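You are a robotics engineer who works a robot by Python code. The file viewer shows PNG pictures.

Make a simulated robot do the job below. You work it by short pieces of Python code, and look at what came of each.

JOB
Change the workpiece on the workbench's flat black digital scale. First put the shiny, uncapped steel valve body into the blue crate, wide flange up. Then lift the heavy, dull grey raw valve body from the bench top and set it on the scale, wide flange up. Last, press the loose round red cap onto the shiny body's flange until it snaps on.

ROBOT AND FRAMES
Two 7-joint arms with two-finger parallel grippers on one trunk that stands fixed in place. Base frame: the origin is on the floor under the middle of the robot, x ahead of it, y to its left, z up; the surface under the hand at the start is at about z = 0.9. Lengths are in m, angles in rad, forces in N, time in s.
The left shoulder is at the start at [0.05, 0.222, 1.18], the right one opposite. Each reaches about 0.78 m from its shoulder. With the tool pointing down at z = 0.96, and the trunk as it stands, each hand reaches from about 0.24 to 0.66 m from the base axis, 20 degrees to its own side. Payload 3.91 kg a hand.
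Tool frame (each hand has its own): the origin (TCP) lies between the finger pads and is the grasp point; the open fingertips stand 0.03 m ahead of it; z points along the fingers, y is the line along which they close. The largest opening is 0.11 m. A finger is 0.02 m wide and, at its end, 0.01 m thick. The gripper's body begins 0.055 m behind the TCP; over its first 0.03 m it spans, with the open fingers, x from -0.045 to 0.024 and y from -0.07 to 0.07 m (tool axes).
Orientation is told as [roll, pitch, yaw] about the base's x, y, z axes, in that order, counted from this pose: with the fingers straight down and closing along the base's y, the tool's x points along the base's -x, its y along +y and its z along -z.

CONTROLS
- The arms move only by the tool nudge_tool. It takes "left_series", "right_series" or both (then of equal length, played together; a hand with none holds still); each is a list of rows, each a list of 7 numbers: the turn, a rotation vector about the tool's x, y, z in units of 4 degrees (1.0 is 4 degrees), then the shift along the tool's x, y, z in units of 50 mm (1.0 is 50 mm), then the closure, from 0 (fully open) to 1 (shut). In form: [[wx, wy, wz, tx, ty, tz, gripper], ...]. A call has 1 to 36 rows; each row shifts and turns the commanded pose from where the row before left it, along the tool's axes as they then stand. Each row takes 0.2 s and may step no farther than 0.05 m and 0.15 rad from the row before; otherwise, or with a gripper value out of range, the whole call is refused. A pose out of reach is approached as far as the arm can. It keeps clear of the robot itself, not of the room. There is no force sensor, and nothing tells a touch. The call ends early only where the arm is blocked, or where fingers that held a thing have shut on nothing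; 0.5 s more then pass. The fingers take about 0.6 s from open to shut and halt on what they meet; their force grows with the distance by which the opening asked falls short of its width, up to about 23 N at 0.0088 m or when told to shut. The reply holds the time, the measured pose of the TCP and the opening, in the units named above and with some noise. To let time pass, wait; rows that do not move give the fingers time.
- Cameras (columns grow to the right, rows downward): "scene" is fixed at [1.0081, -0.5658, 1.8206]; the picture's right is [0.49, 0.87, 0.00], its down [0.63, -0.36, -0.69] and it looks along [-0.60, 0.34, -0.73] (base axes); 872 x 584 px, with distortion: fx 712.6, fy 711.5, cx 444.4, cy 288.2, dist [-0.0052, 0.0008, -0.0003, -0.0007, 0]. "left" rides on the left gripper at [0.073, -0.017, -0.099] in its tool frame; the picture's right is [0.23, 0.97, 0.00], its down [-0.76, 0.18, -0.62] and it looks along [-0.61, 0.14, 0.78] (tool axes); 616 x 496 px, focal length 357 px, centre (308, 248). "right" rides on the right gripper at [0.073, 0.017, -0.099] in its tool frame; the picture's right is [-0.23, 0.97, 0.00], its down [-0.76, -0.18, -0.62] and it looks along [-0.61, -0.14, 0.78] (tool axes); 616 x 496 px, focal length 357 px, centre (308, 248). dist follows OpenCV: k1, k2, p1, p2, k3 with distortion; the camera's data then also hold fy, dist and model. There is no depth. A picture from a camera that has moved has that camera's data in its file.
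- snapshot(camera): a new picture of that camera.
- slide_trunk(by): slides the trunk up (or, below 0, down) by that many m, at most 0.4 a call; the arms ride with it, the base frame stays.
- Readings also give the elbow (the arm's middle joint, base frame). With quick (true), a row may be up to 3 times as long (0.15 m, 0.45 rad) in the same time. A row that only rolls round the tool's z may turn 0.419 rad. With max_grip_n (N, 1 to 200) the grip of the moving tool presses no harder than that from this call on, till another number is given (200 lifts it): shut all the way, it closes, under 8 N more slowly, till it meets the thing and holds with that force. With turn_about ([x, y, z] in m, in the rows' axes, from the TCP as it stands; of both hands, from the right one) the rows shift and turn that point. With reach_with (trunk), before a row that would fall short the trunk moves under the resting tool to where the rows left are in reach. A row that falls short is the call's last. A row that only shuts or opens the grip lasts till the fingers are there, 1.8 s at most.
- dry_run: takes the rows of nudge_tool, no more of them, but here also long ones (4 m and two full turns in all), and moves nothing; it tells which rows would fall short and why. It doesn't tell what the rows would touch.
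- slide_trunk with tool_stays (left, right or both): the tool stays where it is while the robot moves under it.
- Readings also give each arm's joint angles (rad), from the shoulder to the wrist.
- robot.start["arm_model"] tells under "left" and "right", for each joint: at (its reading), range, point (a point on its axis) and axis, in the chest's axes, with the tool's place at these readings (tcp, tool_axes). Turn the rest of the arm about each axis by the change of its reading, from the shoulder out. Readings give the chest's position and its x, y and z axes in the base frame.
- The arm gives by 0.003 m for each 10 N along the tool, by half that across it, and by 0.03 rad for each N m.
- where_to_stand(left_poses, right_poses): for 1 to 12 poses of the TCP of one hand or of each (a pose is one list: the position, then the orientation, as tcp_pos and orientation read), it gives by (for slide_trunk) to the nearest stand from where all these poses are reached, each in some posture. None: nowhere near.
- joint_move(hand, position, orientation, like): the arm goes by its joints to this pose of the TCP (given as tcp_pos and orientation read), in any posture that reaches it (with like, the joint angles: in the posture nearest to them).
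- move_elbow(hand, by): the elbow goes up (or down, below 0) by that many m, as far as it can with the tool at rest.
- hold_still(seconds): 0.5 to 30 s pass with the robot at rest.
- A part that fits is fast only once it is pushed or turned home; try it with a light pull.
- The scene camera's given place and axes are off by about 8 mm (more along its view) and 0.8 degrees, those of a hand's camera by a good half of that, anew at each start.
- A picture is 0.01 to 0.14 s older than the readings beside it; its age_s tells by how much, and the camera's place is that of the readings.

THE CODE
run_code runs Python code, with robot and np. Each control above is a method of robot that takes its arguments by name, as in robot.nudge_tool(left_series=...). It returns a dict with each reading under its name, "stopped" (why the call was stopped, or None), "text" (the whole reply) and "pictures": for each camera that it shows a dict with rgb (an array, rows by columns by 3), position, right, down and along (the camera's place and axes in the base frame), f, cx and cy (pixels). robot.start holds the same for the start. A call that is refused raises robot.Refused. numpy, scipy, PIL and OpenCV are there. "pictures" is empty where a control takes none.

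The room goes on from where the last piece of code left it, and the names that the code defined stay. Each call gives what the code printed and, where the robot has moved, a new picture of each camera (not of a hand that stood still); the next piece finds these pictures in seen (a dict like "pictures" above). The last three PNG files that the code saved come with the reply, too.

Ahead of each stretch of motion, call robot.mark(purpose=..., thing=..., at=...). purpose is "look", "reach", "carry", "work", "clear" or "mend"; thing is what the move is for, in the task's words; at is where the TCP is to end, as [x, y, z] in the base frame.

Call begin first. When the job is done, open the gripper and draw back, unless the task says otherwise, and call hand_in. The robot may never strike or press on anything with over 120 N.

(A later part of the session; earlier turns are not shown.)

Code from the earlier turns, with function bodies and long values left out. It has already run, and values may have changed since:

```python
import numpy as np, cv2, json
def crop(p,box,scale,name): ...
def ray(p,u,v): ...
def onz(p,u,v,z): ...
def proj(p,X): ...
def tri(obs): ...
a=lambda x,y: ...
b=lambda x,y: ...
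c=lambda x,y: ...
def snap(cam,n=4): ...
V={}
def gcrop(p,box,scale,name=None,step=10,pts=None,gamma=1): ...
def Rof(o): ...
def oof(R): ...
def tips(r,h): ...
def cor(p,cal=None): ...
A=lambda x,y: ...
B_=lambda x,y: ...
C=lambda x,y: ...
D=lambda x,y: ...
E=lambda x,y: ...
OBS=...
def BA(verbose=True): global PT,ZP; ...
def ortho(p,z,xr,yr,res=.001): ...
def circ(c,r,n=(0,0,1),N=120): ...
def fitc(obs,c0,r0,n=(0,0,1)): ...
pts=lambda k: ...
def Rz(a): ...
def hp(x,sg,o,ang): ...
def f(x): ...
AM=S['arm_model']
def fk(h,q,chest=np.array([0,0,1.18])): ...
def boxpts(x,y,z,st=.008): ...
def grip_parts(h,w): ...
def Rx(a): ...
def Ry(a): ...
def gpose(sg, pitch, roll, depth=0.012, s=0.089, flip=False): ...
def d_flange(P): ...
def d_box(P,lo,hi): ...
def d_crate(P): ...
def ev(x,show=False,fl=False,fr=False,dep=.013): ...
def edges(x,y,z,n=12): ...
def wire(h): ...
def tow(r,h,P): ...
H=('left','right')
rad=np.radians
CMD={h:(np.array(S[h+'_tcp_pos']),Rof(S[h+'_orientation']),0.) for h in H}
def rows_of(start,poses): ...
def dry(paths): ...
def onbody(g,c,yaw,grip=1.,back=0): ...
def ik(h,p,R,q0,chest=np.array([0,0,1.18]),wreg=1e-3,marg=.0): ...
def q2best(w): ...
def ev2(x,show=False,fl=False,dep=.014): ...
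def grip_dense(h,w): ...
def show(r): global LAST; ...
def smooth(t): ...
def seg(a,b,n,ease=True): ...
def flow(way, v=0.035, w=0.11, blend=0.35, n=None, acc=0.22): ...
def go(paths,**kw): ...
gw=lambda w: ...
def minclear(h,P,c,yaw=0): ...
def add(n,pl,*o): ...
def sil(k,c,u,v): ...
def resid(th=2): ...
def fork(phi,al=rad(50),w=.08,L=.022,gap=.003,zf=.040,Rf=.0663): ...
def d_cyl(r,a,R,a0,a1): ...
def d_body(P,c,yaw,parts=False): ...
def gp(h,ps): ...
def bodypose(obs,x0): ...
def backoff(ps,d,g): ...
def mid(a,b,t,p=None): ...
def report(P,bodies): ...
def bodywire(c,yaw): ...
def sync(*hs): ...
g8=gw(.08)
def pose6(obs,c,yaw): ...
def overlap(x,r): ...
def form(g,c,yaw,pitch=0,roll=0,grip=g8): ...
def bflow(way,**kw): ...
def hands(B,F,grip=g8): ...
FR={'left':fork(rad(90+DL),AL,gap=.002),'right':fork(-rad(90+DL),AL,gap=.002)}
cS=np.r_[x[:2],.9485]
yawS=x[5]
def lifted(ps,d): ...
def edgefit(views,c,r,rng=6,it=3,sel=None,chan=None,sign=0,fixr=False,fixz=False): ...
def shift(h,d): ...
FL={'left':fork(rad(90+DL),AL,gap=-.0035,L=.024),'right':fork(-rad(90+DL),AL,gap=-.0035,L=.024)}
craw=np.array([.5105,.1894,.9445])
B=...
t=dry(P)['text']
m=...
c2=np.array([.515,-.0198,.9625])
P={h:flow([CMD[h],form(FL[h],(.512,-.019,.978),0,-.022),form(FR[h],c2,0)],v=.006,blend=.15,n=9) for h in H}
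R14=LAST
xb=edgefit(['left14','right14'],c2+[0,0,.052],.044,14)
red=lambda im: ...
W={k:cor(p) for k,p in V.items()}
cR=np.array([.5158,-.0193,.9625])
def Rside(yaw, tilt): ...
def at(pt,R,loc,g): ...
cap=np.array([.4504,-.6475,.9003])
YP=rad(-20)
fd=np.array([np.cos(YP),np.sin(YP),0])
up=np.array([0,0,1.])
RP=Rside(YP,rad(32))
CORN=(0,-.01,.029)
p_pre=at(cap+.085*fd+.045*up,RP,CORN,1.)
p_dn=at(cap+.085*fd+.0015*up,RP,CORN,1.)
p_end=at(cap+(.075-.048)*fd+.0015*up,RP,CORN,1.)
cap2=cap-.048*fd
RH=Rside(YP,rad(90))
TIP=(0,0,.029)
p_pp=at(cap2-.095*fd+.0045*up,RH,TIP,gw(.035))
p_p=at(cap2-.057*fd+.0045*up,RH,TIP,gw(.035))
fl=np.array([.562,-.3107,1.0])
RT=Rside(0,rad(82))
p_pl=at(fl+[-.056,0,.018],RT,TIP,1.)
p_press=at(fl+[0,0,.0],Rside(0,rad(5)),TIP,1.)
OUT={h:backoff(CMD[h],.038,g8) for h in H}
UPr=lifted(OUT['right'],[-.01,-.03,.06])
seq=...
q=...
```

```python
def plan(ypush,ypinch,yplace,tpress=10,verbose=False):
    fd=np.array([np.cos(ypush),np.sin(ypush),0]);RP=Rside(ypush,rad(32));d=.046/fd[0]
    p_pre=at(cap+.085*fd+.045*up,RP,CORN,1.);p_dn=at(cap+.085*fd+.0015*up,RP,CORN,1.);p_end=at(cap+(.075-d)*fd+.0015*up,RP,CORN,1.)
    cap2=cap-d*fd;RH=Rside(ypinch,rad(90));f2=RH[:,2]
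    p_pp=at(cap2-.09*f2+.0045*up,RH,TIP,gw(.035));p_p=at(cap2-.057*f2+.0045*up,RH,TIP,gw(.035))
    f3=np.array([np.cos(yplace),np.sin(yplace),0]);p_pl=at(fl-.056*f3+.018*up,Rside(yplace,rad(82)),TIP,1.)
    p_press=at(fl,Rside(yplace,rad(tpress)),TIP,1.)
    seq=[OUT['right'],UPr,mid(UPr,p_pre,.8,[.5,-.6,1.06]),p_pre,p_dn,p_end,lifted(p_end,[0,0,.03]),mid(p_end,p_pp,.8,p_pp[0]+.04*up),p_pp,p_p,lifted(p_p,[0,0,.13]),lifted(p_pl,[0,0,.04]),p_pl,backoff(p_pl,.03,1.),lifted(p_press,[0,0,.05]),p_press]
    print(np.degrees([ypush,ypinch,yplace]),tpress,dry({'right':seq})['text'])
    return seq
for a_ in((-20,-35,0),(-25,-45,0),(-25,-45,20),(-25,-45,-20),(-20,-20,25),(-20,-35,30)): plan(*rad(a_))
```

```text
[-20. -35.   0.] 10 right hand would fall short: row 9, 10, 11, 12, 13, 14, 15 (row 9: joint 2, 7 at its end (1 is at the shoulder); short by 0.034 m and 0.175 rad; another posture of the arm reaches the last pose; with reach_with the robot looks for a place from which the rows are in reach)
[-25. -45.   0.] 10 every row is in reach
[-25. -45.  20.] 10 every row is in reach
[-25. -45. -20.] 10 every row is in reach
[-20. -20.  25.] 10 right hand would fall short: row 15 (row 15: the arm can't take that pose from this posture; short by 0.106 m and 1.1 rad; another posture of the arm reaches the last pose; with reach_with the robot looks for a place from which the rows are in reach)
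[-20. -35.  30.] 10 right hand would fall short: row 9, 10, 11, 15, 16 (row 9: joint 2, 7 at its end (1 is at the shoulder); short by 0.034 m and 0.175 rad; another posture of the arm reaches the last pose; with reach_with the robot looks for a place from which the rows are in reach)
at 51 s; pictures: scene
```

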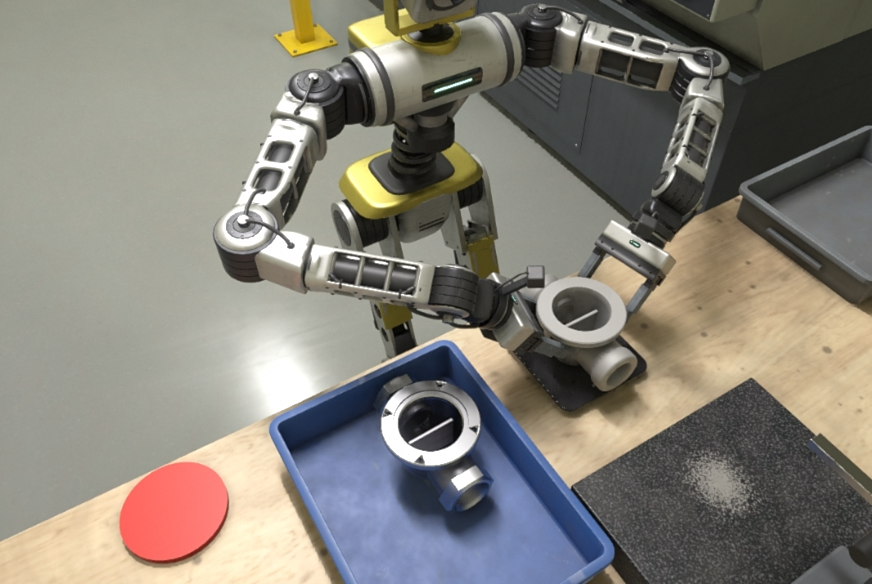

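```python
YP=rad(-25);fd=np.array([np.cos(YP),np.sin(YP),0]);RP=Rside(YP,rad(32))
p_pre=at(cap+.085*fd+.04*up,RP,CORN,1.)
PARK=lifted(OUT['left'],[-.04,.075,.05])
P={'left':flow([CMD['left'],OUT['left'],PARK],n=8),'right':flow([CMD['right'],OUT['right'],UPr],n=8)}
report(P,[(cR,0)])
robot.mark(purpose='clear',thing='raw valve body',at=UPr[0].tolist())
r=go(P)
P={'right':flow([CMD['right'],mid(UPr,p_pre,.8,[.5,-.57,1.075]),p_pre],v=.036)}
report(P,[(cS,yawS)])
if r['stopped'] is None and dry(P)['text'].startswith('every') and min(d_body(gp('right',ps),cS,yawS) for ps in P['right'])>.02:
    robot.mark(purpose='reach',thing='red cap',at=p_pre[0].tolist())
    r=go(P)
```

```text
left body [1, 0, 14, 31, 50, 70, 88, 93]
left crate 0.20497788972373973 minz 0.9750712593720864
right body [1, 1, 8, 19, 33, 48, 61, 65]
right crate 0.04374004851460867 minz 0.9741332154819816
gg 0.059596194220708665
8 every row is in reach
stopped: None t 53.3 chest [-0.0012, -0.0007, 1.1791]
left [0.4552, 0.1479, 1.0736] w 0.0787 err [-0.0002  0.0005 -0.0002] [-0.004 -0.001 -0.002] q [1.613, 1.077, -1.553, 1.859, 2.138, -0.937, 2.395] elb [0.2093, 0.4793, 1.1903]
right [0.4868, -0.1425, 1.0826] w 0.0792 err [ 0.0014 -0.0005 -0.0012] [ 0.002  0.004 -0.   ] q [1.55, 0.981, -1.443, 1.721, 2.115, -1.018, 2.393] elb [0.2336, -0.456, 1.1802]
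["left joints allow a turn about the tool's z of: [5.585, -0.698]", "right joints allow a turn about the tool's z of: [0.698, -5.411]"]
right body [104, 102, 91, 71, 57, 55, 52, 49, 55, 65, 84, 111, 142, 172, 189, 187, 189, 194, 200, 205, 206]
right crate 0.06291681092120817 minz 0.9394519519038437
21 every row is in reach
stopped: None t 57.9 chest [0.0005, 0.0003, 1.18]
left [0.4554, 0.1476, 1.0735] w 0.0787 err [-0.      0.0002 -0.0003] [-0.004 -0.001 -0.002] q [1.611, 1.077, -1.555, 1.859, 2.136, -0.935, 2.393] elb [0.2069, 0.4755, 1.1839]
right [0.5215, -0.6786, 0.9683] w 0.0001 err [ 0.0003  0.0019 -0.0019] [0.007 0.003 0.006] q [1.44, 1.159, -1.573, 0.672, 1.679, -0.901, 1.496] elb [0.1857, -0.4861, 1.1605]
["right joints allow a turn about the tool's z of: [1.396, -4.538]"]
at 58 s; pictures: scene, right, left
```

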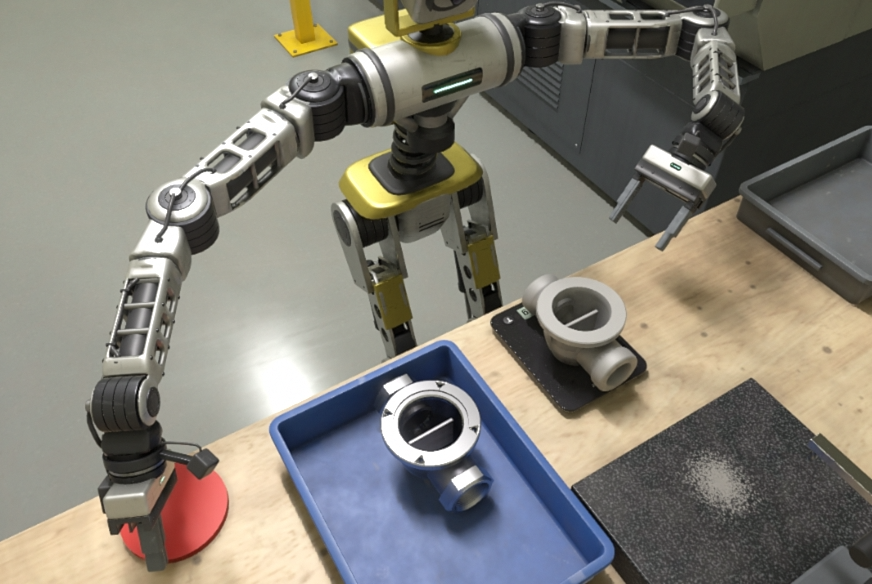

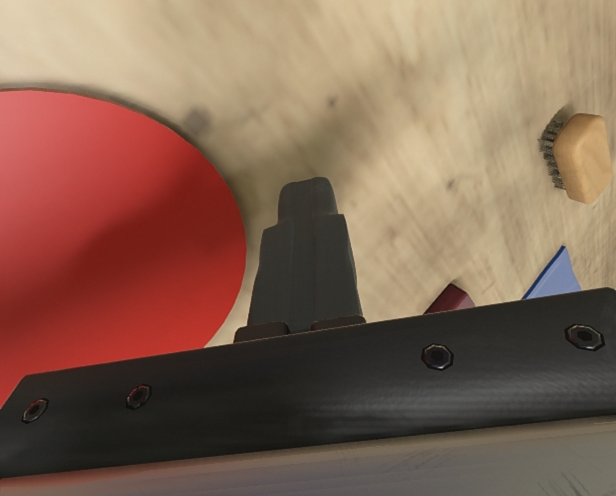

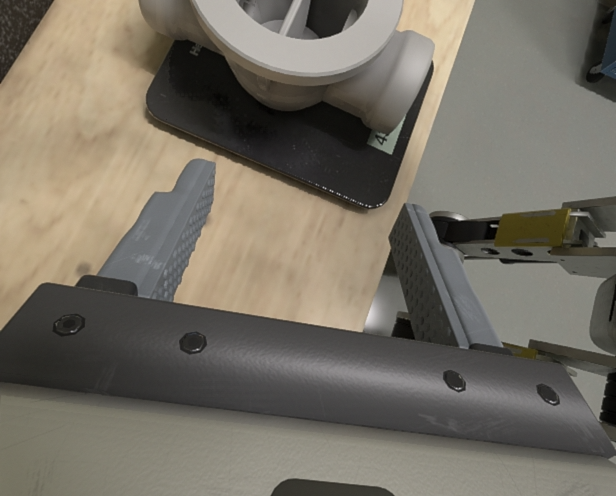

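```python
V['right15']=snap('right',3);V['scene15']=snap('scene',3);R15=LAST
print('knot',tri([(cor(V['right15']),197,123)]+[(cor(V[k]),u,v) for k,u,v in OBS['k2'][1]]))
selc=lambda k,X,uv:k!='right15' or uv[1]<335
xc=edgefit(['right15','scene0','right0'],cap+[0,0,.009],.0705,10,chan=red,sign=-1,sel=selc)
xc2=edgefit(['right15','scene0'],cap+[0,0,.009],.0705,10,chan=red,sign=-1,sel=selc)
gcrop(V['right15'],(0,60,400,380),3,'a.png',20,pts=proj(cor(V['right15']),np.vstack([circ(xc[:3],xc[3],N=60),circ(np.r_[xc[:2],.9003],xc[3],N=60),tips(R15,'right')])))
```

```text
knot (array([ 0.5303, -0.6451,  0.9018]), [0.0024, 0.0014, 0.0013])
['right15', 'scene0', 'right0'] [ 0.4513 -0.6486  0.911   0.0711] 286 med 0.76
['right15', 'scene0'] [ 0.4534 -0.6483  0.9159  0.0696] 166 med 1.1
at 58 s; pictures: a.png
```

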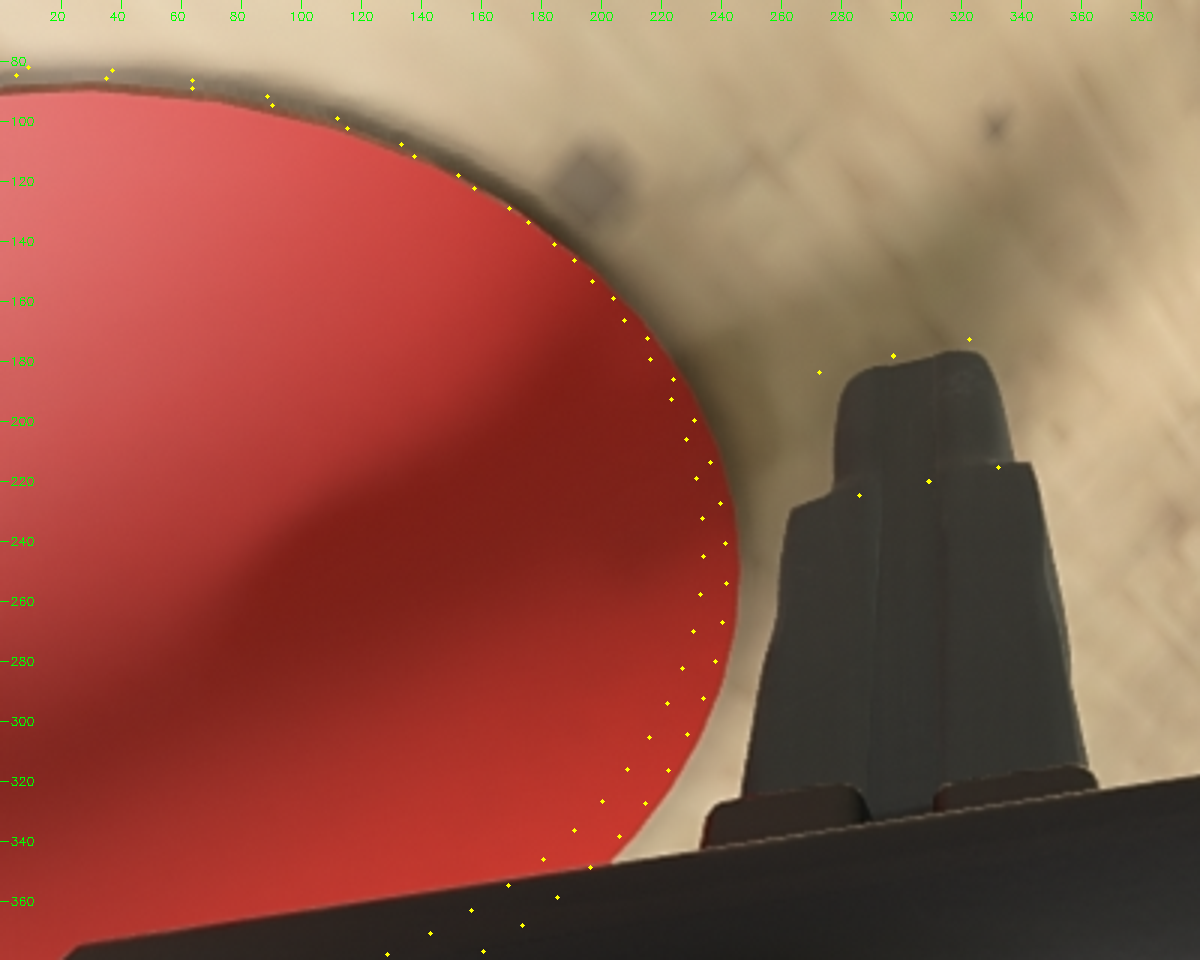

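```python
cap=np.array([.452,-.6497,.9003]);shift('right',(.0005,.001,-.0015))
dpush=(cap[0]-.395)/fd[0]
p_dn=at(cap+.084*fd+.002*up,RP,CORN,1.);p_end=at(cap+(.0755-dpush)*fd+.002*up,RP,CORN,1.)
P={'right':flow([CMD['right'],p_dn],n=4)+flow([p_dn,p_end],n=10,acc=.3)}
t=dry(P)['text'];print(t)
robot.mark(purpose='work',thing='red cap',at=p_end[0].tolist())
if t.startswith('every'): r=go(P)
```

```text
every row is in reach
stopped: None t 61.0 chest [0.0003, 0.0004, 1.18]
left [0.4553, 0.1476, 1.0736] w 0.0787 err [-0.0001  0.0002 -0.0002] [-0.006 -0.001 -0.002] q [1.611, 1.075, -1.555, 1.859, 2.136, -0.935, 2.393] elb [0.2069, 0.4755, 1.1839]
right [0.4558, -0.6514, 0.9318] w 0.0001 err [-0.0014  0.0007 -0.0004] [ 0.004 -0.003  0.002] q [1.316, 1.457, -1.587, 1.192, 1.527, -0.761, 1.794] elb [0.1023, -0.518, 1.1642]
["right joints allow a turn about the tool's z of: [1.047, -4.712]"]
at 61 s; pictures: scene, right
```

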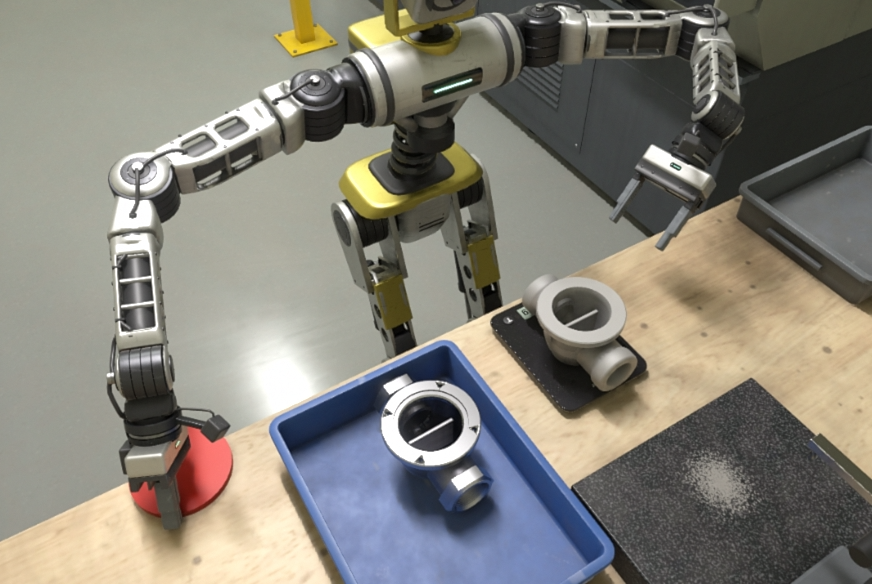

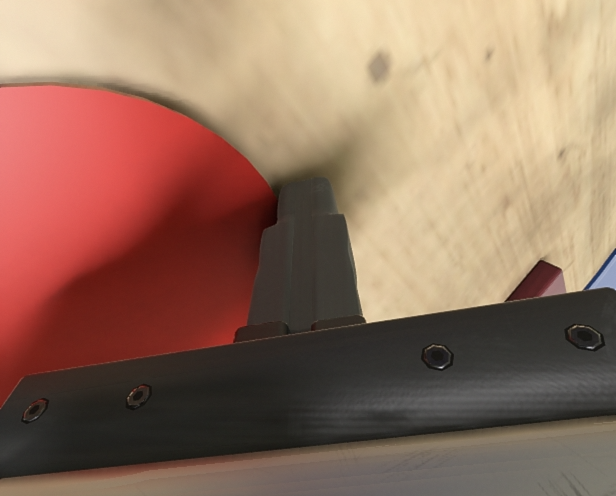

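```python
V['right16']=snap('right',3);V['scene16']=snap('scene',3);R16=LAST
print('knot',tri([(cor(V['right15']),197,122),(cor(V['right16']),378.5,66)]))
xc=edgefit(['right16'],[.395,-.623,.910],.0708,14,chan=red,sign=-1,sel=lambda k,X,uv:uv[1]<190,fixr=True,fixz=True)
xs=edgefit(['scene16'],[.395,-.623,.910],.0708,6,chan=red,sign=-1,fixr=True,fixz=True)
xs0=edgefit(['scene10'],[.451,-.648,.910],.0708,6,chan=red,sign=-1,fixr=True,fixz=True)
cap2=np.r_[(xc[:2]+xs[:2])/2,.901]
def pinchplan(yp,yplace=0):
    RH=Rside(yp,rad(90));f2=RH[:,2];g=gw(.036)
    p_pp=at(cap2-.093*f2+.0045*up,RH,TIP,g);p_p=at(cap2-.058*f2+.0045*up,RH,TIP,g)
    a_=lifted(CMD['right'],.003*fd+.03*up);m=mid(a_,p_pp,.85,p_pp[0]+.06*up+.005*f2)
    P=flow([CMD['right'],a_,m,p_pp],v=.025,w=.12,n=20)
    f3=np.array([np.cos(yplace),np.sin(yplace),0]);p_pl=at(fl-.056*f3+.018*up,Rside(yplace,rad(82)),TIP,1.);p_press=at(fl,Rside(yplace,rad(10)),TIP,1.)
    rest=[p_p,lifted(p_p,[0,0,.13]),lifted(p_pl,[0,0,.04]),p_pl,backoff(p_pl,.03,1.),lifted(p_press,[0,0,.05]),p_press]
    G=[gp('right',ps) for ps in P+[p_p]]
    print('cap',[int(1000*d_cyl(np.linalg.norm(g[:,:2]-cap2[:2],axis=1),g[:,2],.071,.9,.911)) for g in G])
    print('bench',[int(1000*d_box(g,(.369,-1,.8),(1,1,.901))) for g in G])
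    print(np.degrees(yp),dry({'right':P+rest})['text']);return P,p_p
for yp in(-40,-45,-50): pinchplan(rad(yp))
```

```text
knot (array([ 0.5322, -0.6473,  0.8996]), [0.0003, 0.0003])
['right16'] [ 0.3957 -0.6244  0.91    0.0708] 22 med 0.19
['scene16'] [ 0.397  -0.6208  0.91    0.0708] 72 med 0.77
['scene10'] [ 0.4513 -0.6464  0.91    0.0708] 120 med 0.25
cap [0, 3, 10, 18, 20, 20, 20, 20, 21, 21, 22, 22, 23, 27, 25, 20, 20, 21, 23, 24, 12]
bench [2, 8, 18, 28, 30, 30, 30, 30, 31, 31, 32, 33, 37, 45, 43, 37, 36, 36, 36, 36, 9]
-40.0 right hand would fall short: row 16, 17, 18, 19, 20, 21, 22, 23, 24, 25, 26 (row 16: joint 2, 3, 7 at its end (1 is at the shoulder); short by 0.019 m and 0.052 rad; another posture of the arm reaches the last pose; with reach_with the robot looks for a place from which the rows are in reach)
cap [0, 3, 10, 18, 20, 20, 20, 20, 21, 21, 22, 22, 23, 27, 25, 20, 20, 21, 23, 24, 12]
bench [2, 8, 18, 28, 30, 30, 30, 30, 31, 31, 32, 32, 35, 41, 39, 31, 30, 30, 30, 30, 5]
-45.0 right hand would fall short: row 15, 16, 17, 18, 19, 20, 21, 22, 23, 24, 25, 26 (row 15: joint 3, 7 at its end (1 is at the shoulder); short by 0.014 m and 0.07 rad; another posture of the arm reaches the last pose; with reach_with the robot looks for a place from which the rows are in reach)
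cap [0, 3, 10, 19, 20, 20, 20, 20, 21, 21, 21, 22, 23, 27, 25, 20, 20, 21, 23, 24, 12]
bench [2, 8, 18, 28, 30, 30, 30, 30, 31, 31, 31, 32, 33, 38, 34, 25, 23, 23, 24, 24, 1]
-50.0 right hand would fall short: row 14, 15, 16, 17, 18, 19, 20, 21, 22, 23, 24, 25, 26, 27 (row 14: joint 2, 3 at its end (1 is at the shoulder); short by 0.016 m and 0.087 rad; another posture of the arm reaches the last pose; with reach_with the robot looks for a place from which the rows are in reach)
at 61 s; pictures: scene
```

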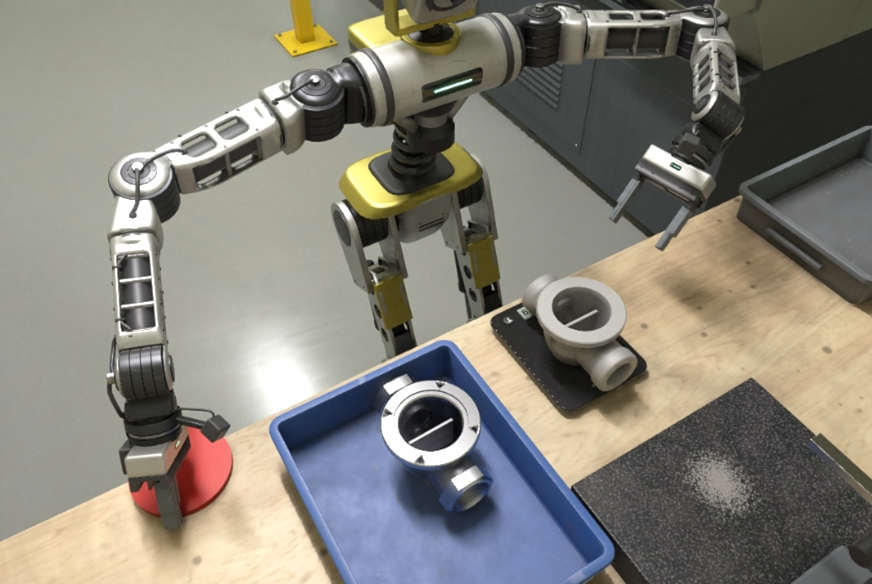

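```python
yp=rad(-30);RH=Rside(yp,rad(90));f2=RH[:,2];g36=gw(.036)
p_pp=at(cap2-.093*f2+.0045*up,RH,TIP,g36);p_p=at(cap2-.058*f2+.0045*up,RH,TIP,g36)
p_pl=at(fl+[-.056,0,.018],Rside(0,rad(82)),TIP,1.);p_press=at(fl,Rside(0,rad(10)),TIP,1.)
qs=np.array(LAST['right_joint angles']);rg=np.array(AM['right']['range'])
rs=np.random.RandomState(0)
for nm,ps in(('pinch',p_pp),('place',p_pl),('press',p_press)):
    sol=[]
    for i in range(80):
        q,e=ik('right',ps[0],ps[1],rs.uniform(rg[:,0],rg[:,1]),wreg=1e-4)
        if e<5e-4 and q[1]<1.57: sol.append(q)
    sol.sort(key=lambda q:(q[5]>0,q[2]));print(nm);last=None
    for q in sol:
        if last is None or np.abs(q-last).max()>.3: print('  ',q.round(2),fk('right',q)[2][3].round(2));last=q
```

```text
pinch
   [-0.72  0.32  0.65  1.89 -2.11 -0.15 -1.96] [-0.12 -0.33  0.96]
   [-0.66  0.25  0.71  1.89 -2.86 -0.08 -1.27] [-0.11 -0.31  0.94]
   [-0.6   0.19  0.75  1.89  2.49 -0.1  -0.39] [-0.1  -0.29  0.93]
   [-0.57  0.16  0.79  1.89  2.15 -0.14 -0.09] [-0.1  -0.28  0.93]
   [-0.2  -0.11  1.12  1.89  1.51 -0.59  0.24] [-0.   -0.21  0.89]
   [ 0.18 -0.21  1.49  1.89  1.29 -0.99  0.15] [ 0.1  -0.18  0.89]
   [ 0.53 -0.18  1.82  1.89  1.1  -1.32  0.01] [ 0.2  -0.19  0.92]
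   [ 1.    0.05  2.25  1.89  0.73 -1.75 -0.32] [ 0.29 -0.25  1.01]
   [ 1.32  0.4   2.54  1.89  0.26 -1.98 -0.76] [ 0.31 -0.35  1.1 ]
   [ 2.36  1.45  2.54  1.89 -0.92 -1.56 -1.87] [ 0.08 -0.52  1.19]
   [ 1.35  0.44  2.57  1.89  0.2  -2.   -0.82] [ 0.3  -0.36  1.11]
   [-1.15  0.98  0.35  1.89  1.8   0.89  0.95] [-0.09 -0.47  1.1 ]
   [-0.98  0.7   0.44  1.89  1.64  0.59  0.89] [-0.12 -0.42  1.04]
   [-0.69  0.29  0.68  1.89  0.81  0.11  1.37] [-0.12 -0.32  0.95]
   [-0.65  0.25  0.71  1.89  0.21  0.08  1.93] [-0.11 -0.31  0.94]
   [-0.63  0.22  0.73  1.89 -0.21  0.08  2.34] [-0.11 -0.3   0.94]
   [-0.6   0.19  0.76  1.89 -0.71  0.1   2.8 ] [-0.1  -0.29  0.93]
   [-0.5   0.09  0.85  1.89 -1.29  0.23 -3.  ] [-0.08 -0.26  0.91]
   [ 0.11 -0.2   1.42  1.89 -1.82  0.93 -2.97] [ 0.09 -0.18  0.89]
   [2.97 1.5  1.99 1.89 2.17 1.5  1.23] [ 0.06 -0.52  1.18]
   [2.53 1.47 2.4  1.89 2.2  1.54 1.26] [ 0.07 -0.52  1.18]
place
   [ 1.72  1.37 -2.27  2.26 -0.5  -0.96 -2.7 ] [ 0.13 -0.51  1.18]
   [ 1.37  1.4  -1.9   2.26 -0.48 -0.93 -2.78] [ 0.12 -0.51  1.16]
   [ 0.65  1.4  -1.12  2.26 -0.45 -0.87 -2.92] [ 0.1  -0.51  1.13]
   [ 0.37  1.36 -0.81  2.26 -0.42 -0.84 -3.  ] [ 0.09 -0.51  1.11]
   [-0.02  1.18 -0.34  2.26 -0.32 -0.76  3.  ] [ 0.07 -0.49  1.06]
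   [-0.14  0.73  0.01  2.26  0.01 -0.68  2.3 ] [ 0.04 -0.42  0.96]
   [-0.12  0.46  0.13  2.26  0.22 -0.71  1.87] [ 0.04 -0.36  0.91]
   [ 0.   -0.01  0.36  2.26  0.46 -0.89  1.2 ] [ 0.07 -0.23  0.88]
   [ 0.19 -0.37  0.61  2.26  0.52 -1.09  0.76] [ 0.12 -0.12  0.91]
   [ 1.92 -0.4   2.51  2.26 -0.   -1.63 -0.83] [ 0.32 -0.12  1.26]
   [ 1.25  1.41 -1.76  2.26  2.66  0.92  0.34] [ 0.11 -0.51  1.15]
   [ 0.96  1.41 -1.45  2.26  2.68  0.89  0.28] [ 0.11 -0.51  1.14]
   [ 0.62  1.39 -1.09  2.26  2.7   0.87  0.21] [ 0.1  -0.51  1.13]
   [ 0.21  1.32 -0.62  2.26  2.74  0.82  0.07] [ 0.08 -0.51  1.1 ]
   [-0.07  1.11 -0.25  2.26  2.86  0.74 -0.24] [ 0.06 -0.49  1.04]
   [-0.11  0.37  0.17  2.26 -2.86  0.74 -1.41] [ 0.04 -0.33  0.9 ]
press
   [ 2.13  0.68 -2.42  1.34  2.04 -1.1   1.99] [ 0.26 -0.4   1.29]
   [ 1.74  0.84 -1.72  1.34  1.6  -1.42  2.07] [ 0.26 -0.43  1.21]
   [ 1.49  0.83 -1.32  1.34  1.39 -1.59  2.06] [ 0.26 -0.43  1.17]
   [ 1.2   0.72 -0.81  1.34  1.08 -1.82  1.98] [ 0.27 -0.41  1.11]
   [ 1.04  0.54 -0.43  1.34  0.75 -2.    1.83] [ 0.28 -0.37  1.06]
   [ 1.13 -0.23  0.66  1.34 -0.73 -2.01  0.95] [ 0.32 -0.17  1.07]
   [ 1.29 -0.38  0.99  1.34 -1.05 -1.84  0.8 ] [ 0.33 -0.13  1.11]
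   [ 1.95 -0.4   2.08  1.34 -1.87 -1.21  0.73] [ 0.31 -0.12  1.28]
   [ 2.2   0.61 -2.57  1.34 -0.96  1.02 -1.21] [ 0.26 -0.38  1.31]
   [ 1.95  0.79 -2.08  1.34 -1.34  1.26 -1.09] [ 0.26 -0.42  1.25]
   [ 1.74  0.84 -1.73  1.34 -1.54  1.42 -1.07] [ 0.26 -0.43  1.21]
   [ 1.28  0.76 -0.96  1.34 -1.96  1.75 -1.13] [ 0.27 -0.42  1.13]
   [ 1.04  0.53 -0.42  1.34 -2.41  2.01 -1.32] [ 0.28 -0.36  1.06]
   [ 1.13 -0.23  0.66  1.34  2.41  2.01 -2.2 ] [ 0.32 -0.17  1.07]
   [ 1.34 -0.4   1.06  1.34  2.02  1.79 -2.36] [ 0.33 -0.12  1.12]
   [ 2.06 -0.33  2.28  1.34  1.09  1.09 -2.35] [ 0.31 -0.14  1.3 ]
   [ 2.2  -0.18  2.57  1.34  0.77  0.93 -2.21] [ 0.3  -0.18  1.34]
at 61 s; pictures: none, as the robot has not moved
```

```python
def dcap(g): return d_cyl(np.linalg.norm(g[:,:2]-cap2[:2],axis=1),g[:,2],.071,.9,.911)
for lift,hz in((.06,.07),):
  a_=lifted(CMD['right'],-.02*fd+lift*up);qa,e=ik('right',a_[0],a_[1],qs)
  for q0 in([-.3,-.05,1.,1.9,1.6,-.5,.2],[-.55,.15,.8,1.9,1.6,-.2,.4],[-.7,.5,.5,1.9,1.6,.3,1.]):
    b_=lifted(p_pp,hz*up);qb,e=ik('right',b_[0],b_[1],np.array(q0));print(qa.round(2),qb.round(2),e)
    for t in np.linspace(0,1,9):
        p,R,pt,_=fk('right',qa+(qb-qa)*t);g=gp('right',(p,R,g36));print('  ',p.round(3),R[:,2].round(2),pt[3].round(2),round(dcap(g),3),round(d_box(g,(.369,-1,.8),(1,1,.901)),3))
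```

```text
[ 1.41  1.56 -1.5   1.35  1.45 -0.94  1.84] [-0.23 -0.05  1.13  2.09  1.2  -0.63  0.67] 9.73808462548064e-06
   [ 0.439 -0.644  0.992] [ 0.48 -0.22 -0.85] [ 0.07 -0.52  1.18] 0.041 0.051
   [ 0.538 -0.516  1.022] [ 0.65 -0.02 -0.76] [ 0.13 -0.51  1.16] 0.121 0.08
   [ 0.588 -0.387  1.049] [ 0.74  0.24 -0.63] [ 0.17 -0.49  1.12] 0.202 0.107
   [ 0.599 -0.296  1.084] [ 0.78  0.45 -0.42] [ 0.19 -0.46  1.07] 0.262 0.144
   [ 0.59  -0.267  1.118] [ 0.82  0.54 -0.18] [ 0.19 -0.42  1.01] 0.255 0.17
   [ 0.568 -0.304  1.13 ] [0.89 0.46 0.05] [ 0.16 -0.38  0.96] 0.215 0.166
   [ 0.524 -0.387  1.103] [0.96 0.21 0.17] [ 0.12 -0.33  0.91] 0.167 0.127
   [ 0.435 -0.485  1.041] [ 0.98 -0.14  0.14] [ 0.06 -0.28  0.89] 0.086 0.071
   [ 0.291 -0.562  0.975] [ 0.87 -0.5   0.  ] [-0.01 -0.23  0.89] 0.042 0.066
[ 1.41  1.56 -1.5   1.35  1.45 -0.94  1.84] [-0.41  0.05  1.    2.09  1.18 -0.44  0.83] 1.3456719231430961e-05
   [ 0.439 -0.644  0.992] [ 0.48 -0.22 -0.85] [ 0.07 -0.52  1.18] 0.041 0.051
   [ 0.533 -0.522  1.009] [ 0.64 -0.03 -0.77] [ 0.12 -0.51  1.16] 0.106 0.066
   [ 0.581 -0.397  1.021] [ 0.73  0.22 -0.65] [ 0.16 -0.49  1.12] 0.176 0.078
   [ 0.593 -0.306  1.041] [ 0.78  0.43 -0.46] [ 0.18 -0.47  1.06] 0.232 0.101
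   [ 0.586 -0.271  1.065] [ 0.83  0.51 -0.23] [ 0.17 -0.43  1.01] 0.224 0.12
   [ 0.565 -0.3    1.075] [ 0.9   0.43 -0.02] [ 0.13 -0.4   0.95] 0.191 0.116
   [ 0.52  -0.378  1.056] [0.98 0.19 0.09] [ 0.08 -0.35  0.91] 0.154 0.086
   [ 0.432 -0.476  1.013] [ 0.99 -0.15  0.08] [ 0.01 -0.31  0.9 ] 0.079 0.047
   [ 0.291 -0.562  0.975] [ 0.87 -0.5   0.  ] [-0.06 -0.26  0.9 ] 0.042 0.066
[ 1.41  1.56 -1.5   1.35  1.45 -0.94  1.84] [-1.06  0.63  0.69  2.09  1.96  0.44  0.58] 1.2737809018957754e-05
   [ 0.439 -0.644  0.992] [ 0.48 -0.22 -0.85] [ 0.07 -0.52  1.18] 0.041 0.051
   [ 0.506 -0.544  0.975] [ 0.62 -0.02 -0.78] [ 0.1  -0.52  1.16] 0.058 0.033
   [ 0.538 -0.442  0.954] [ 0.71  0.21 -0.67] [ 0.12 -0.51  1.13] 0.094 0.011
   [ 0.542 -0.364  0.941] [ 0.77  0.38 -0.51] [ 0.12 -0.5   1.08] 0.13 -0.0
   [ 0.529 -0.329  0.939] [ 0.84  0.43 -0.32] [ 0.09 -0.48  1.04] 0.126 -0.002
   [ 0.503 -0.344  0.94 ] [ 0.93  0.33 -0.16] [ 0.05 -0.47  1.01] 0.127 -0.012
   [ 0.457 -0.401  0.939] [ 0.99  0.09 -0.07] [-0.01 -0.45  1.  ] 0.103 -0.018
   [ 0.385 -0.482  0.945] [ 0.98 -0.21 -0.03] [-0.08 -0.43  1.01] 0.06 0.01
   [ 0.291 -0.562  0.975] [ 0.87 -0.5   0.  ] [-0.15 -0.41  1.05] 0.042 0.066
at 61 s; pictures: none, as the robot has not moved
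```

```python
def pinchplan(yp,yplace=0,tp=15,frac=.85,hz=.06,start=None,verbose=False,n=18):
    RH=Rside(yp,rad(90));f2=RH[:,2];g=gw(.036)
    p_pp=at(cap2-.093*f2+.0045*up,RH,TIP,g);p_p=at(cap2-.058*f2+.0045*up,RH,TIP,g)
    a_=start or lifted(CMD['right'],.003*fd+.03*up);m=mid(a_,p_pp,frac,p_pp[0]+hz*up+.005*f2)
    P=flow(([] if start else [CMD['right']])+[a_,m,p_pp],v=.025,w=.12,n=n)
    f3=np.array([np.cos(yplace),np.sin(yplace),0]);p_pl=at(fl-.056*f3+.018*up,Rside(yplace,rad(82)),TIP,1.);p_press=at(fl,Rside(yplace,rad(tp)),TIP,1.)
    rest=[p_p,lifted(p_p,[0,0,.13]),lifted(p_pl,[0,0,.04]),p_pl,backoff(p_pl,.03,1.),lifted(p_press,[0,0,.05]),p_press]
    if verbose:
        G=[gp('right',ps) for ps in P+[p_p]]
        print('cap',[int(1000*dcap(g)) for g in G]);print('bench',[int(1000*d_box(g,(.369,-1,.8),(1,1,.901))) for g in G])
    print(np.degrees([yp,yplace]).round(),tp,frac,hz,dry({'right':P+rest})['text'][:170]);return P,p_p
for yp in(-10,-20,-30):
    for frac in(.5,1.): pinchplan(rad(yp),frac=frac)
```

```text
[-10.   0.] 15 0.5 0.06 right hand would fall short: row 24, 25 (row 24: joint 2, 5 at its end (1 is at the shoulder); short by 0.09 m and 0.89 rad; another posture of the arm reaches the last p
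[-10.   0.] 15 1.0 0.06 right hand would fall short: row 24, 25 (row 24: joint 2, 5 at its end (1 is at the shoulder); short by 0.09 m and 0.89 rad; another posture of the arm reaches the last p
[-20.   0.] 15 0.5 0.06 right hand would fall short: row 21, 22, 23, 24 (row 21: joint 3, 7 at its end (1 is at the shoulder); short by 0.104 m and 0.122 rad; another posture of the arm reaches 
[-20.   0.] 15 1.0 0.06 right hand would fall short: row 21, 22, 23, 24 (row 21: joint 3, 7 at its end (1 is at the shoulder); short by 0.105 m and 0.122 rad; another posture of the arm reaches 
[-30.   0.] 15 0.5 0.06 right hand would fall short: row 15, 16, 17, 18, 19, 20, 21, 22, 23, 24 (row 15: joint 2, 7 at its end (1 is at the shoulder); short by 0.01 m and 0.087 rad; another post
[-30.   0.] 15 1.0 0.06 right hand would fall short: row 13, 14, 15, 16, 17, 18, 19, 20, 21, 22, 23, 24 (row 13: joint 2, 7 at its end (1 is at the shoulder); short by 0.013 m and 0.07 rad; anot
at 61 s; pictures: scene
```

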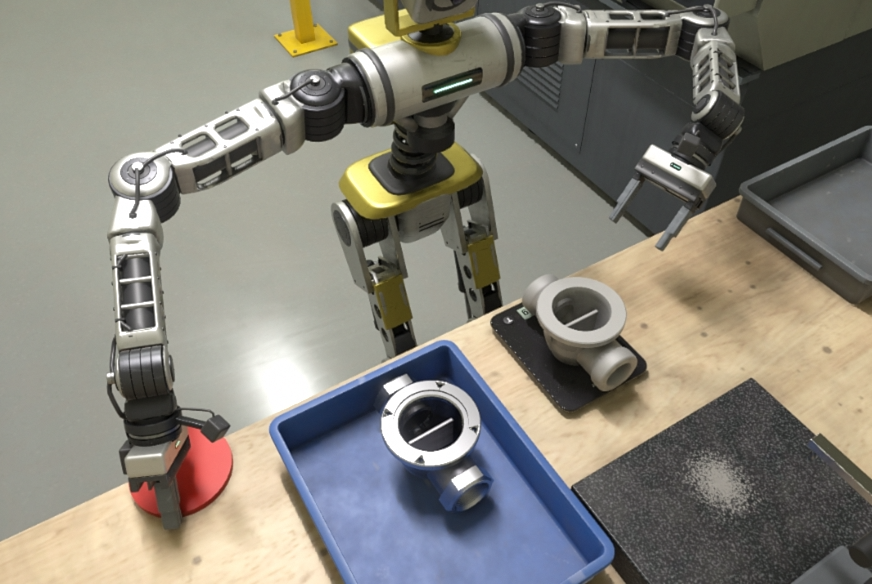

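```python
a_=lifted(CMD['right'],.003*fd+.035*up)
robot.mark(purpose='reach',thing='red cap',at=p_p[0].tolist())
r=go({'right':flow([CMD['right'],a_],n=3)})
r=robot.move_elbow(hand='right',by=-.14);show(r)
for yp in(-15,-25,-35):
    for ypl in(0,20): pinchplan(rad(yp),rad(ypl),start=CMD['right'])
```

```text
stopped: None t 62.0 chest [0.0004, 0.0003, 1.18]
left [0.4554, 0.1476, 1.0736] w 0.0787 err [-0.      0.0002 -0.0002] [-0.004 -0.001 -0.002] q [1.611, 1.077, -1.555, 1.859, 2.136, -0.935, 2.393] elb [0.2069, 0.4755, 1.1839]
right [0.4581, -0.6543, 0.9698] w 0.0001 err [-0.0018 -0.0009  0.0026] [0.003 0.    0.005] q [1.375, 1.475, -1.527, 1.206, 1.499, -0.874, 1.778] elb [0.0978, -0.5171, 1.1686]
["right joints allow a turn about the tool's z of: [1.222, -4.712]"]
stopped: None t 65.0 chest [0.0004, 0.0003, 1.1795]
left [0.4553, 0.1475, 1.0736] w 0.0787 err [-0.0001  0.0001 -0.0002] [-0.004 -0.001 -0.002] q [1.611, 1.075, -1.553, 1.859, 2.138, -0.935, 2.395] elb [0.2093, 0.4754, 1.1872]
right [0.4583, -0.6538, 0.9665] w 0.0001 err [-0.0016 -0.0004 -0.0007] [0.004 0.001 0.005] q [0.417, 0.958, 0.295, 1.204, 0.744, -1.401, 1.503] elb [0.1343, -0.4675, 1.035]
[-15.   0.] 15 0.85 0.06 every row is in reach
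[-15.  20.] 15 0.85 0.06 every row is in reach
[-25.   0.] 15 0.85 0.06 every row is in reach
[-25.  20.] 15 0.85 0.06 every row is in reach
[-35.   0.] 15 0.85 0.06 every row is in reach
[-35.  20.] 15 0.85 0.06 every row is in reach
at 65 s; pictures: scene, right
```

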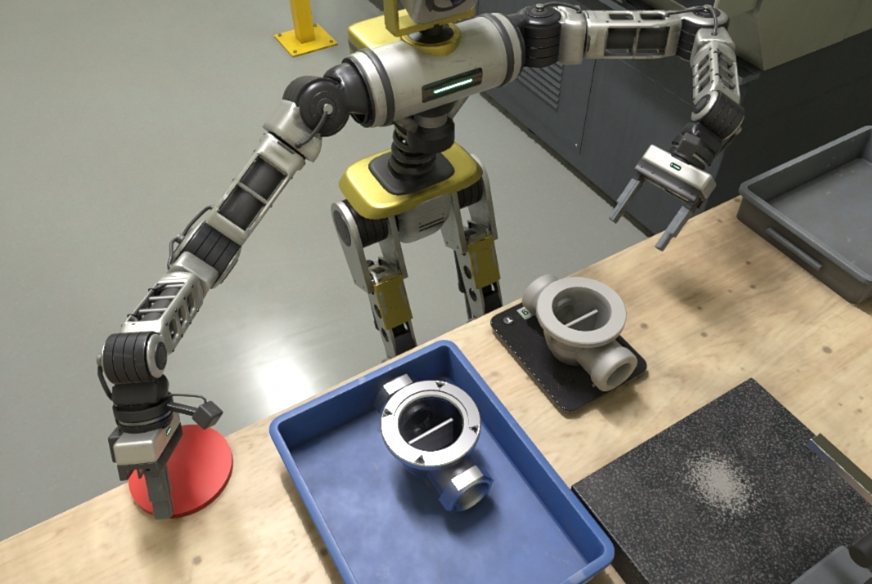

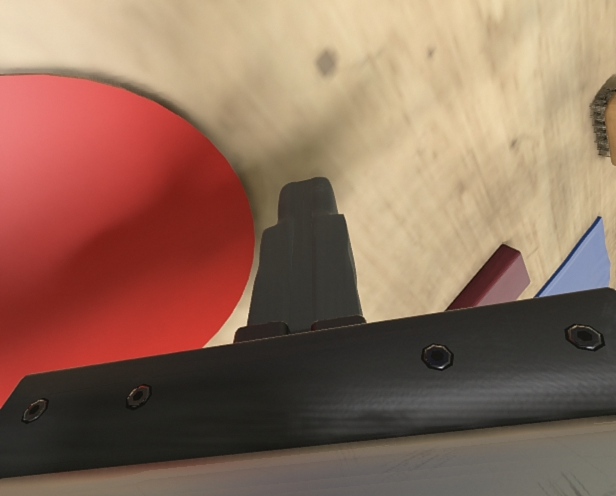

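```python
sync('right')
V['right17']=snap('right',3)
xc=edgefit(['right17'],[.395,-.623,.910],.0708,14,chan=red,sign=-1,sel=lambda k,X,uv:uv[1]<330,fixr=True)
YQ=rad(-20)
P,p_p=pinchplan(YQ,start=CMD['right'],hz=.065,verbose=True,n=17)
r=go({'right':P})
```

```text
['right17'] [ 0.3958 -0.6255  0.9125  0.0708] 47 med 0.06
cap [25, 24, 25, 25, 25, 25, 26, 26, 27, 28, 28, 26, 21, 20, 20, 23, 24, 12]
bench [34, 34, 35, 35, 35, 35, 36, 36, 39, 47, 57, 60, 57, 55, 55, 55, 55, 22]
[-20.   0.] 15 0.85 0.065 every row is in reach
stopped: None t 68.7 chest [0.0004, 0.0003, 1.1795]
left [0.4553, 0.1476, 1.0736] w 0.0787 err [-0.0001  0.0002 -0.0002] [-0.004 -0.001 -0.002] q [1.611, 1.077, -1.553, 1.859, 2.138, -0.935, 2.395] elb [0.2093, 0.4754, 1.1872]
right [0.2812, -0.5814, 0.9079] w 0.0342 err [-0.0005 -0.0006  0.0024] [-0.002  0.007 -0.003] q [-0.293, 0.059, 1.134, 1.768, 1.726, -0.737, 0.176] elb [-0.0276, -0.2614, 0.8951]
["right joints allow a turn about the tool's z of: [3.491, -3.142]"]
at 69 s; pictures: scene, right
```

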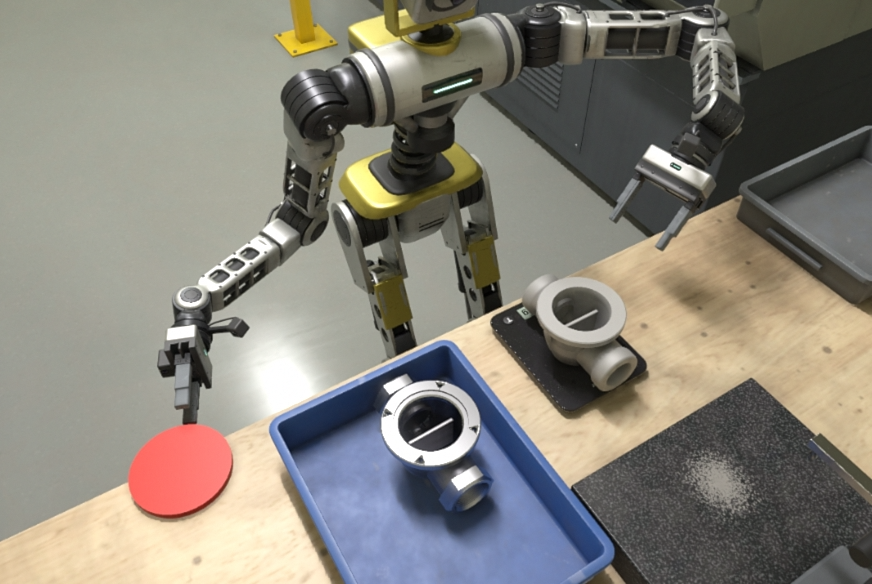

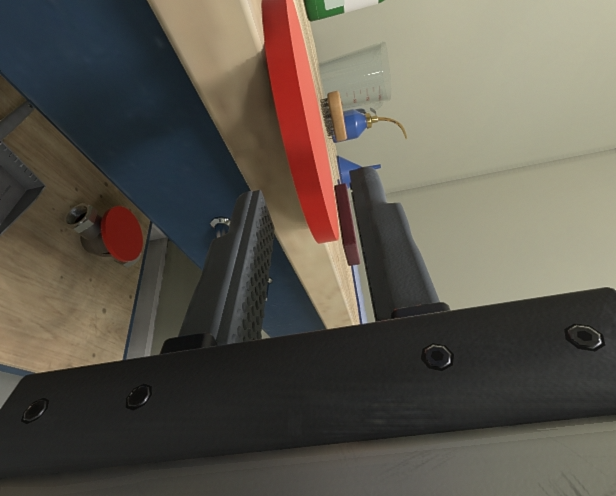

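```python
V['right18']=snap('right',4);V['scene18']=snap('scene',4);R18=LAST
xs=edgefit(['scene18'],[.396,-.623,.910],.0708,6,chan=red,sign=-1,fixr=True,fixz=True)
P=np.vstack([circ([.3958,-.624,.9105],.0708,N=72),circ([.3958,-.624,.901],.0708,N=72),tips(R18,'right')])
gcrop(V['right18'],(210,0,400,270),4,'a.png',10,pts=proj(cor(V['right18']),P))
gcrop(V['right18'],(50,180,170,280),7,'b.png',10,gamma=.7)
```

```text
['scene18'] [ 0.3948 -0.62    0.91    0.0708] 120 med 0.23
at 69 s; pictures: a.png, b.png
```

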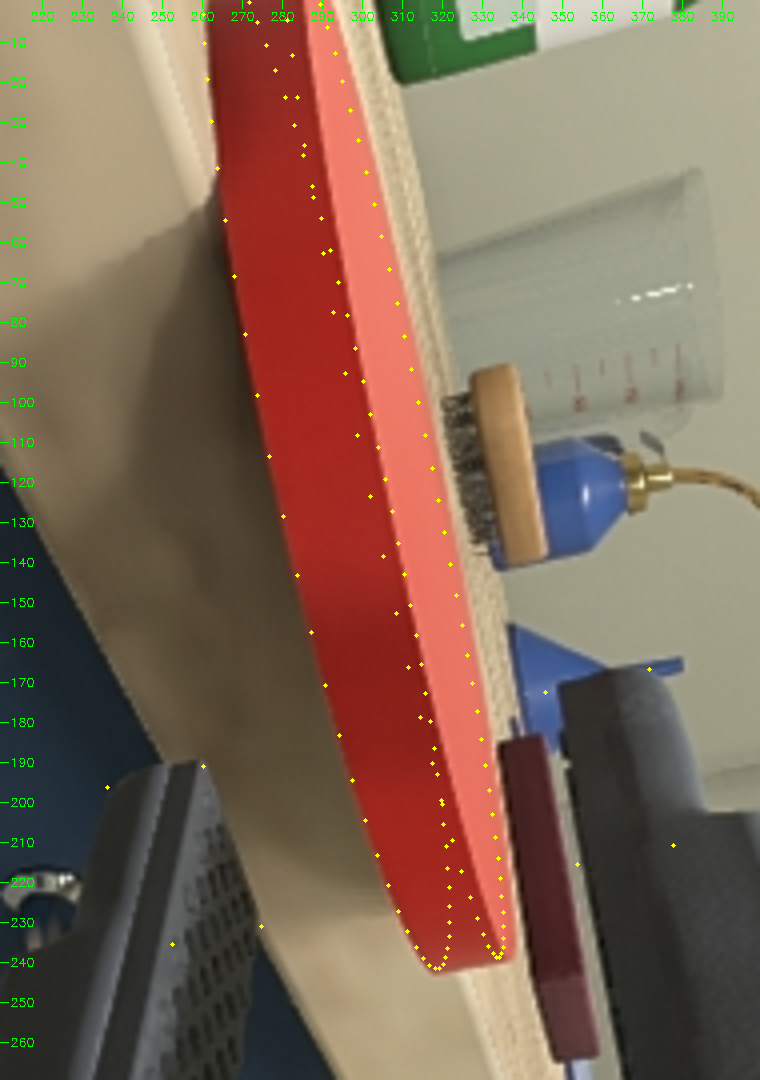

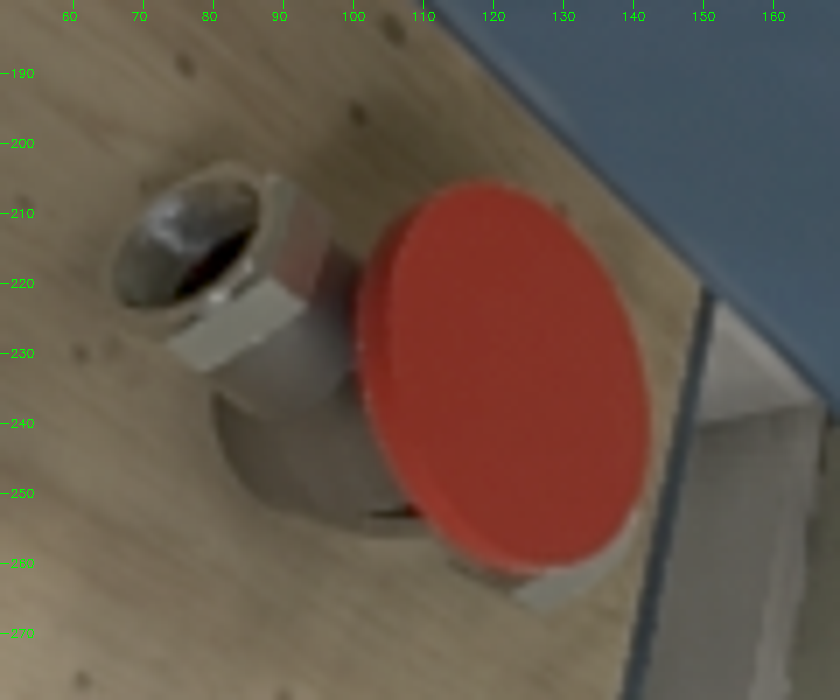

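```python
shift('right',(-.0003,-.0004,.0018))
cap2=np.array([.3958,-.624,.901]);RH=Rside(YQ,rad(90));f2=RH[:,2]
p_p=at(cap2-.0578*f2+.005*up,RH,TIP,gw(.024))
robot.mark(purpose='reach',thing='red cap',at=p_p[0].tolist())
r=go({'right':flow([CMD['right'],p_p],n=5)})
if abs(r['right_tcp_pos'][2]-.906)<.0025:
    r=go({'right':[(p_p[0],p_p[1],1.)]})
    if .005<r['right_grip_width']<.013:
        robot.mark(purpose='carry',thing='red cap',at=p_pl[0].tolist())
        r=go({'right':flow([CMD['right'],lifted(CMD['right'],[0,0,.04])],n=5)})
```

```text
stopped: None t 70.2 chest [0.0004, 0.0003, 1.1795]
left [0.4553, 0.1476, 1.0736] w 0.0787 err [-0.0001  0.0002 -0.0002] [-0.004 -0.001 -0.002] q [1.611, 1.077, -1.553, 1.859, 2.138, -0.935, 2.395] elb [0.2093, 0.4754, 1.1872]
right [0.315, -0.5946, 0.9055] w 0.0251 err [ 0.0008 -0.0003 -0.0005] [ 0.001  0.004 -0.001] q [-0.22, 0.127, 1.084, 1.684, 1.681, -0.698, 0.185] elb [-0.0047, -0.2773, 0.8911]
["right joints allow a turn about the tool's z of: [3.491, -3.142]"]
stopped: None t 70.7 chest [0.0004, 0.0003, 1.1795]
left [0.4553, 0.1476, 1.0736] w 0.0787 err [-0.0001  0.0002 -0.0002] [-0.004 -0.001 -0.002] q [1.611, 1.075, -1.553, 1.859, 2.138, -0.935, 2.395] elb [0.2093, 0.4754, 1.1872]
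right [0.3151, -0.5946, 0.9059] w 0.0107 err [ 0.0009 -0.0003 -0.0001] [-0.001  0.002 -0.003] q [-0.22, 0.127, 1.084, 1.682, 1.682, -0.698, 0.182] elb [-0.0047, -0.2773, 0.8911]
["right joints allow a turn about the tool's z of: [3.491, -3.142]"]
stopped: None t 72.1 chest [0.0004, 0.0003, 1.1795]
left [0.4553, 0.1475, 1.0736] w 0.0787 err [-0.0001  0.0001 -0.0002] [-0.004 -0.001 -0.002] q [1.611, 1.075, -1.553, 1.859, 2.138, -0.935, 2.395] elb [0.2093, 0.4754, 1.1872]
right [0.3162, -0.5929, 0.9457] w 0.0106 err [ 0.002   0.0014 -0.0003] [-0.001  0.006 -0.001] q [-0.272, 0.171, 1.07, 1.806, 1.573, -0.656, 0.401] elb [-0.0179, -0.2937, 0.8983]
["right joints allow a turn about the tool's z of: [2.618, -3.316]"]
at 72 s; pictures: scene, right
```

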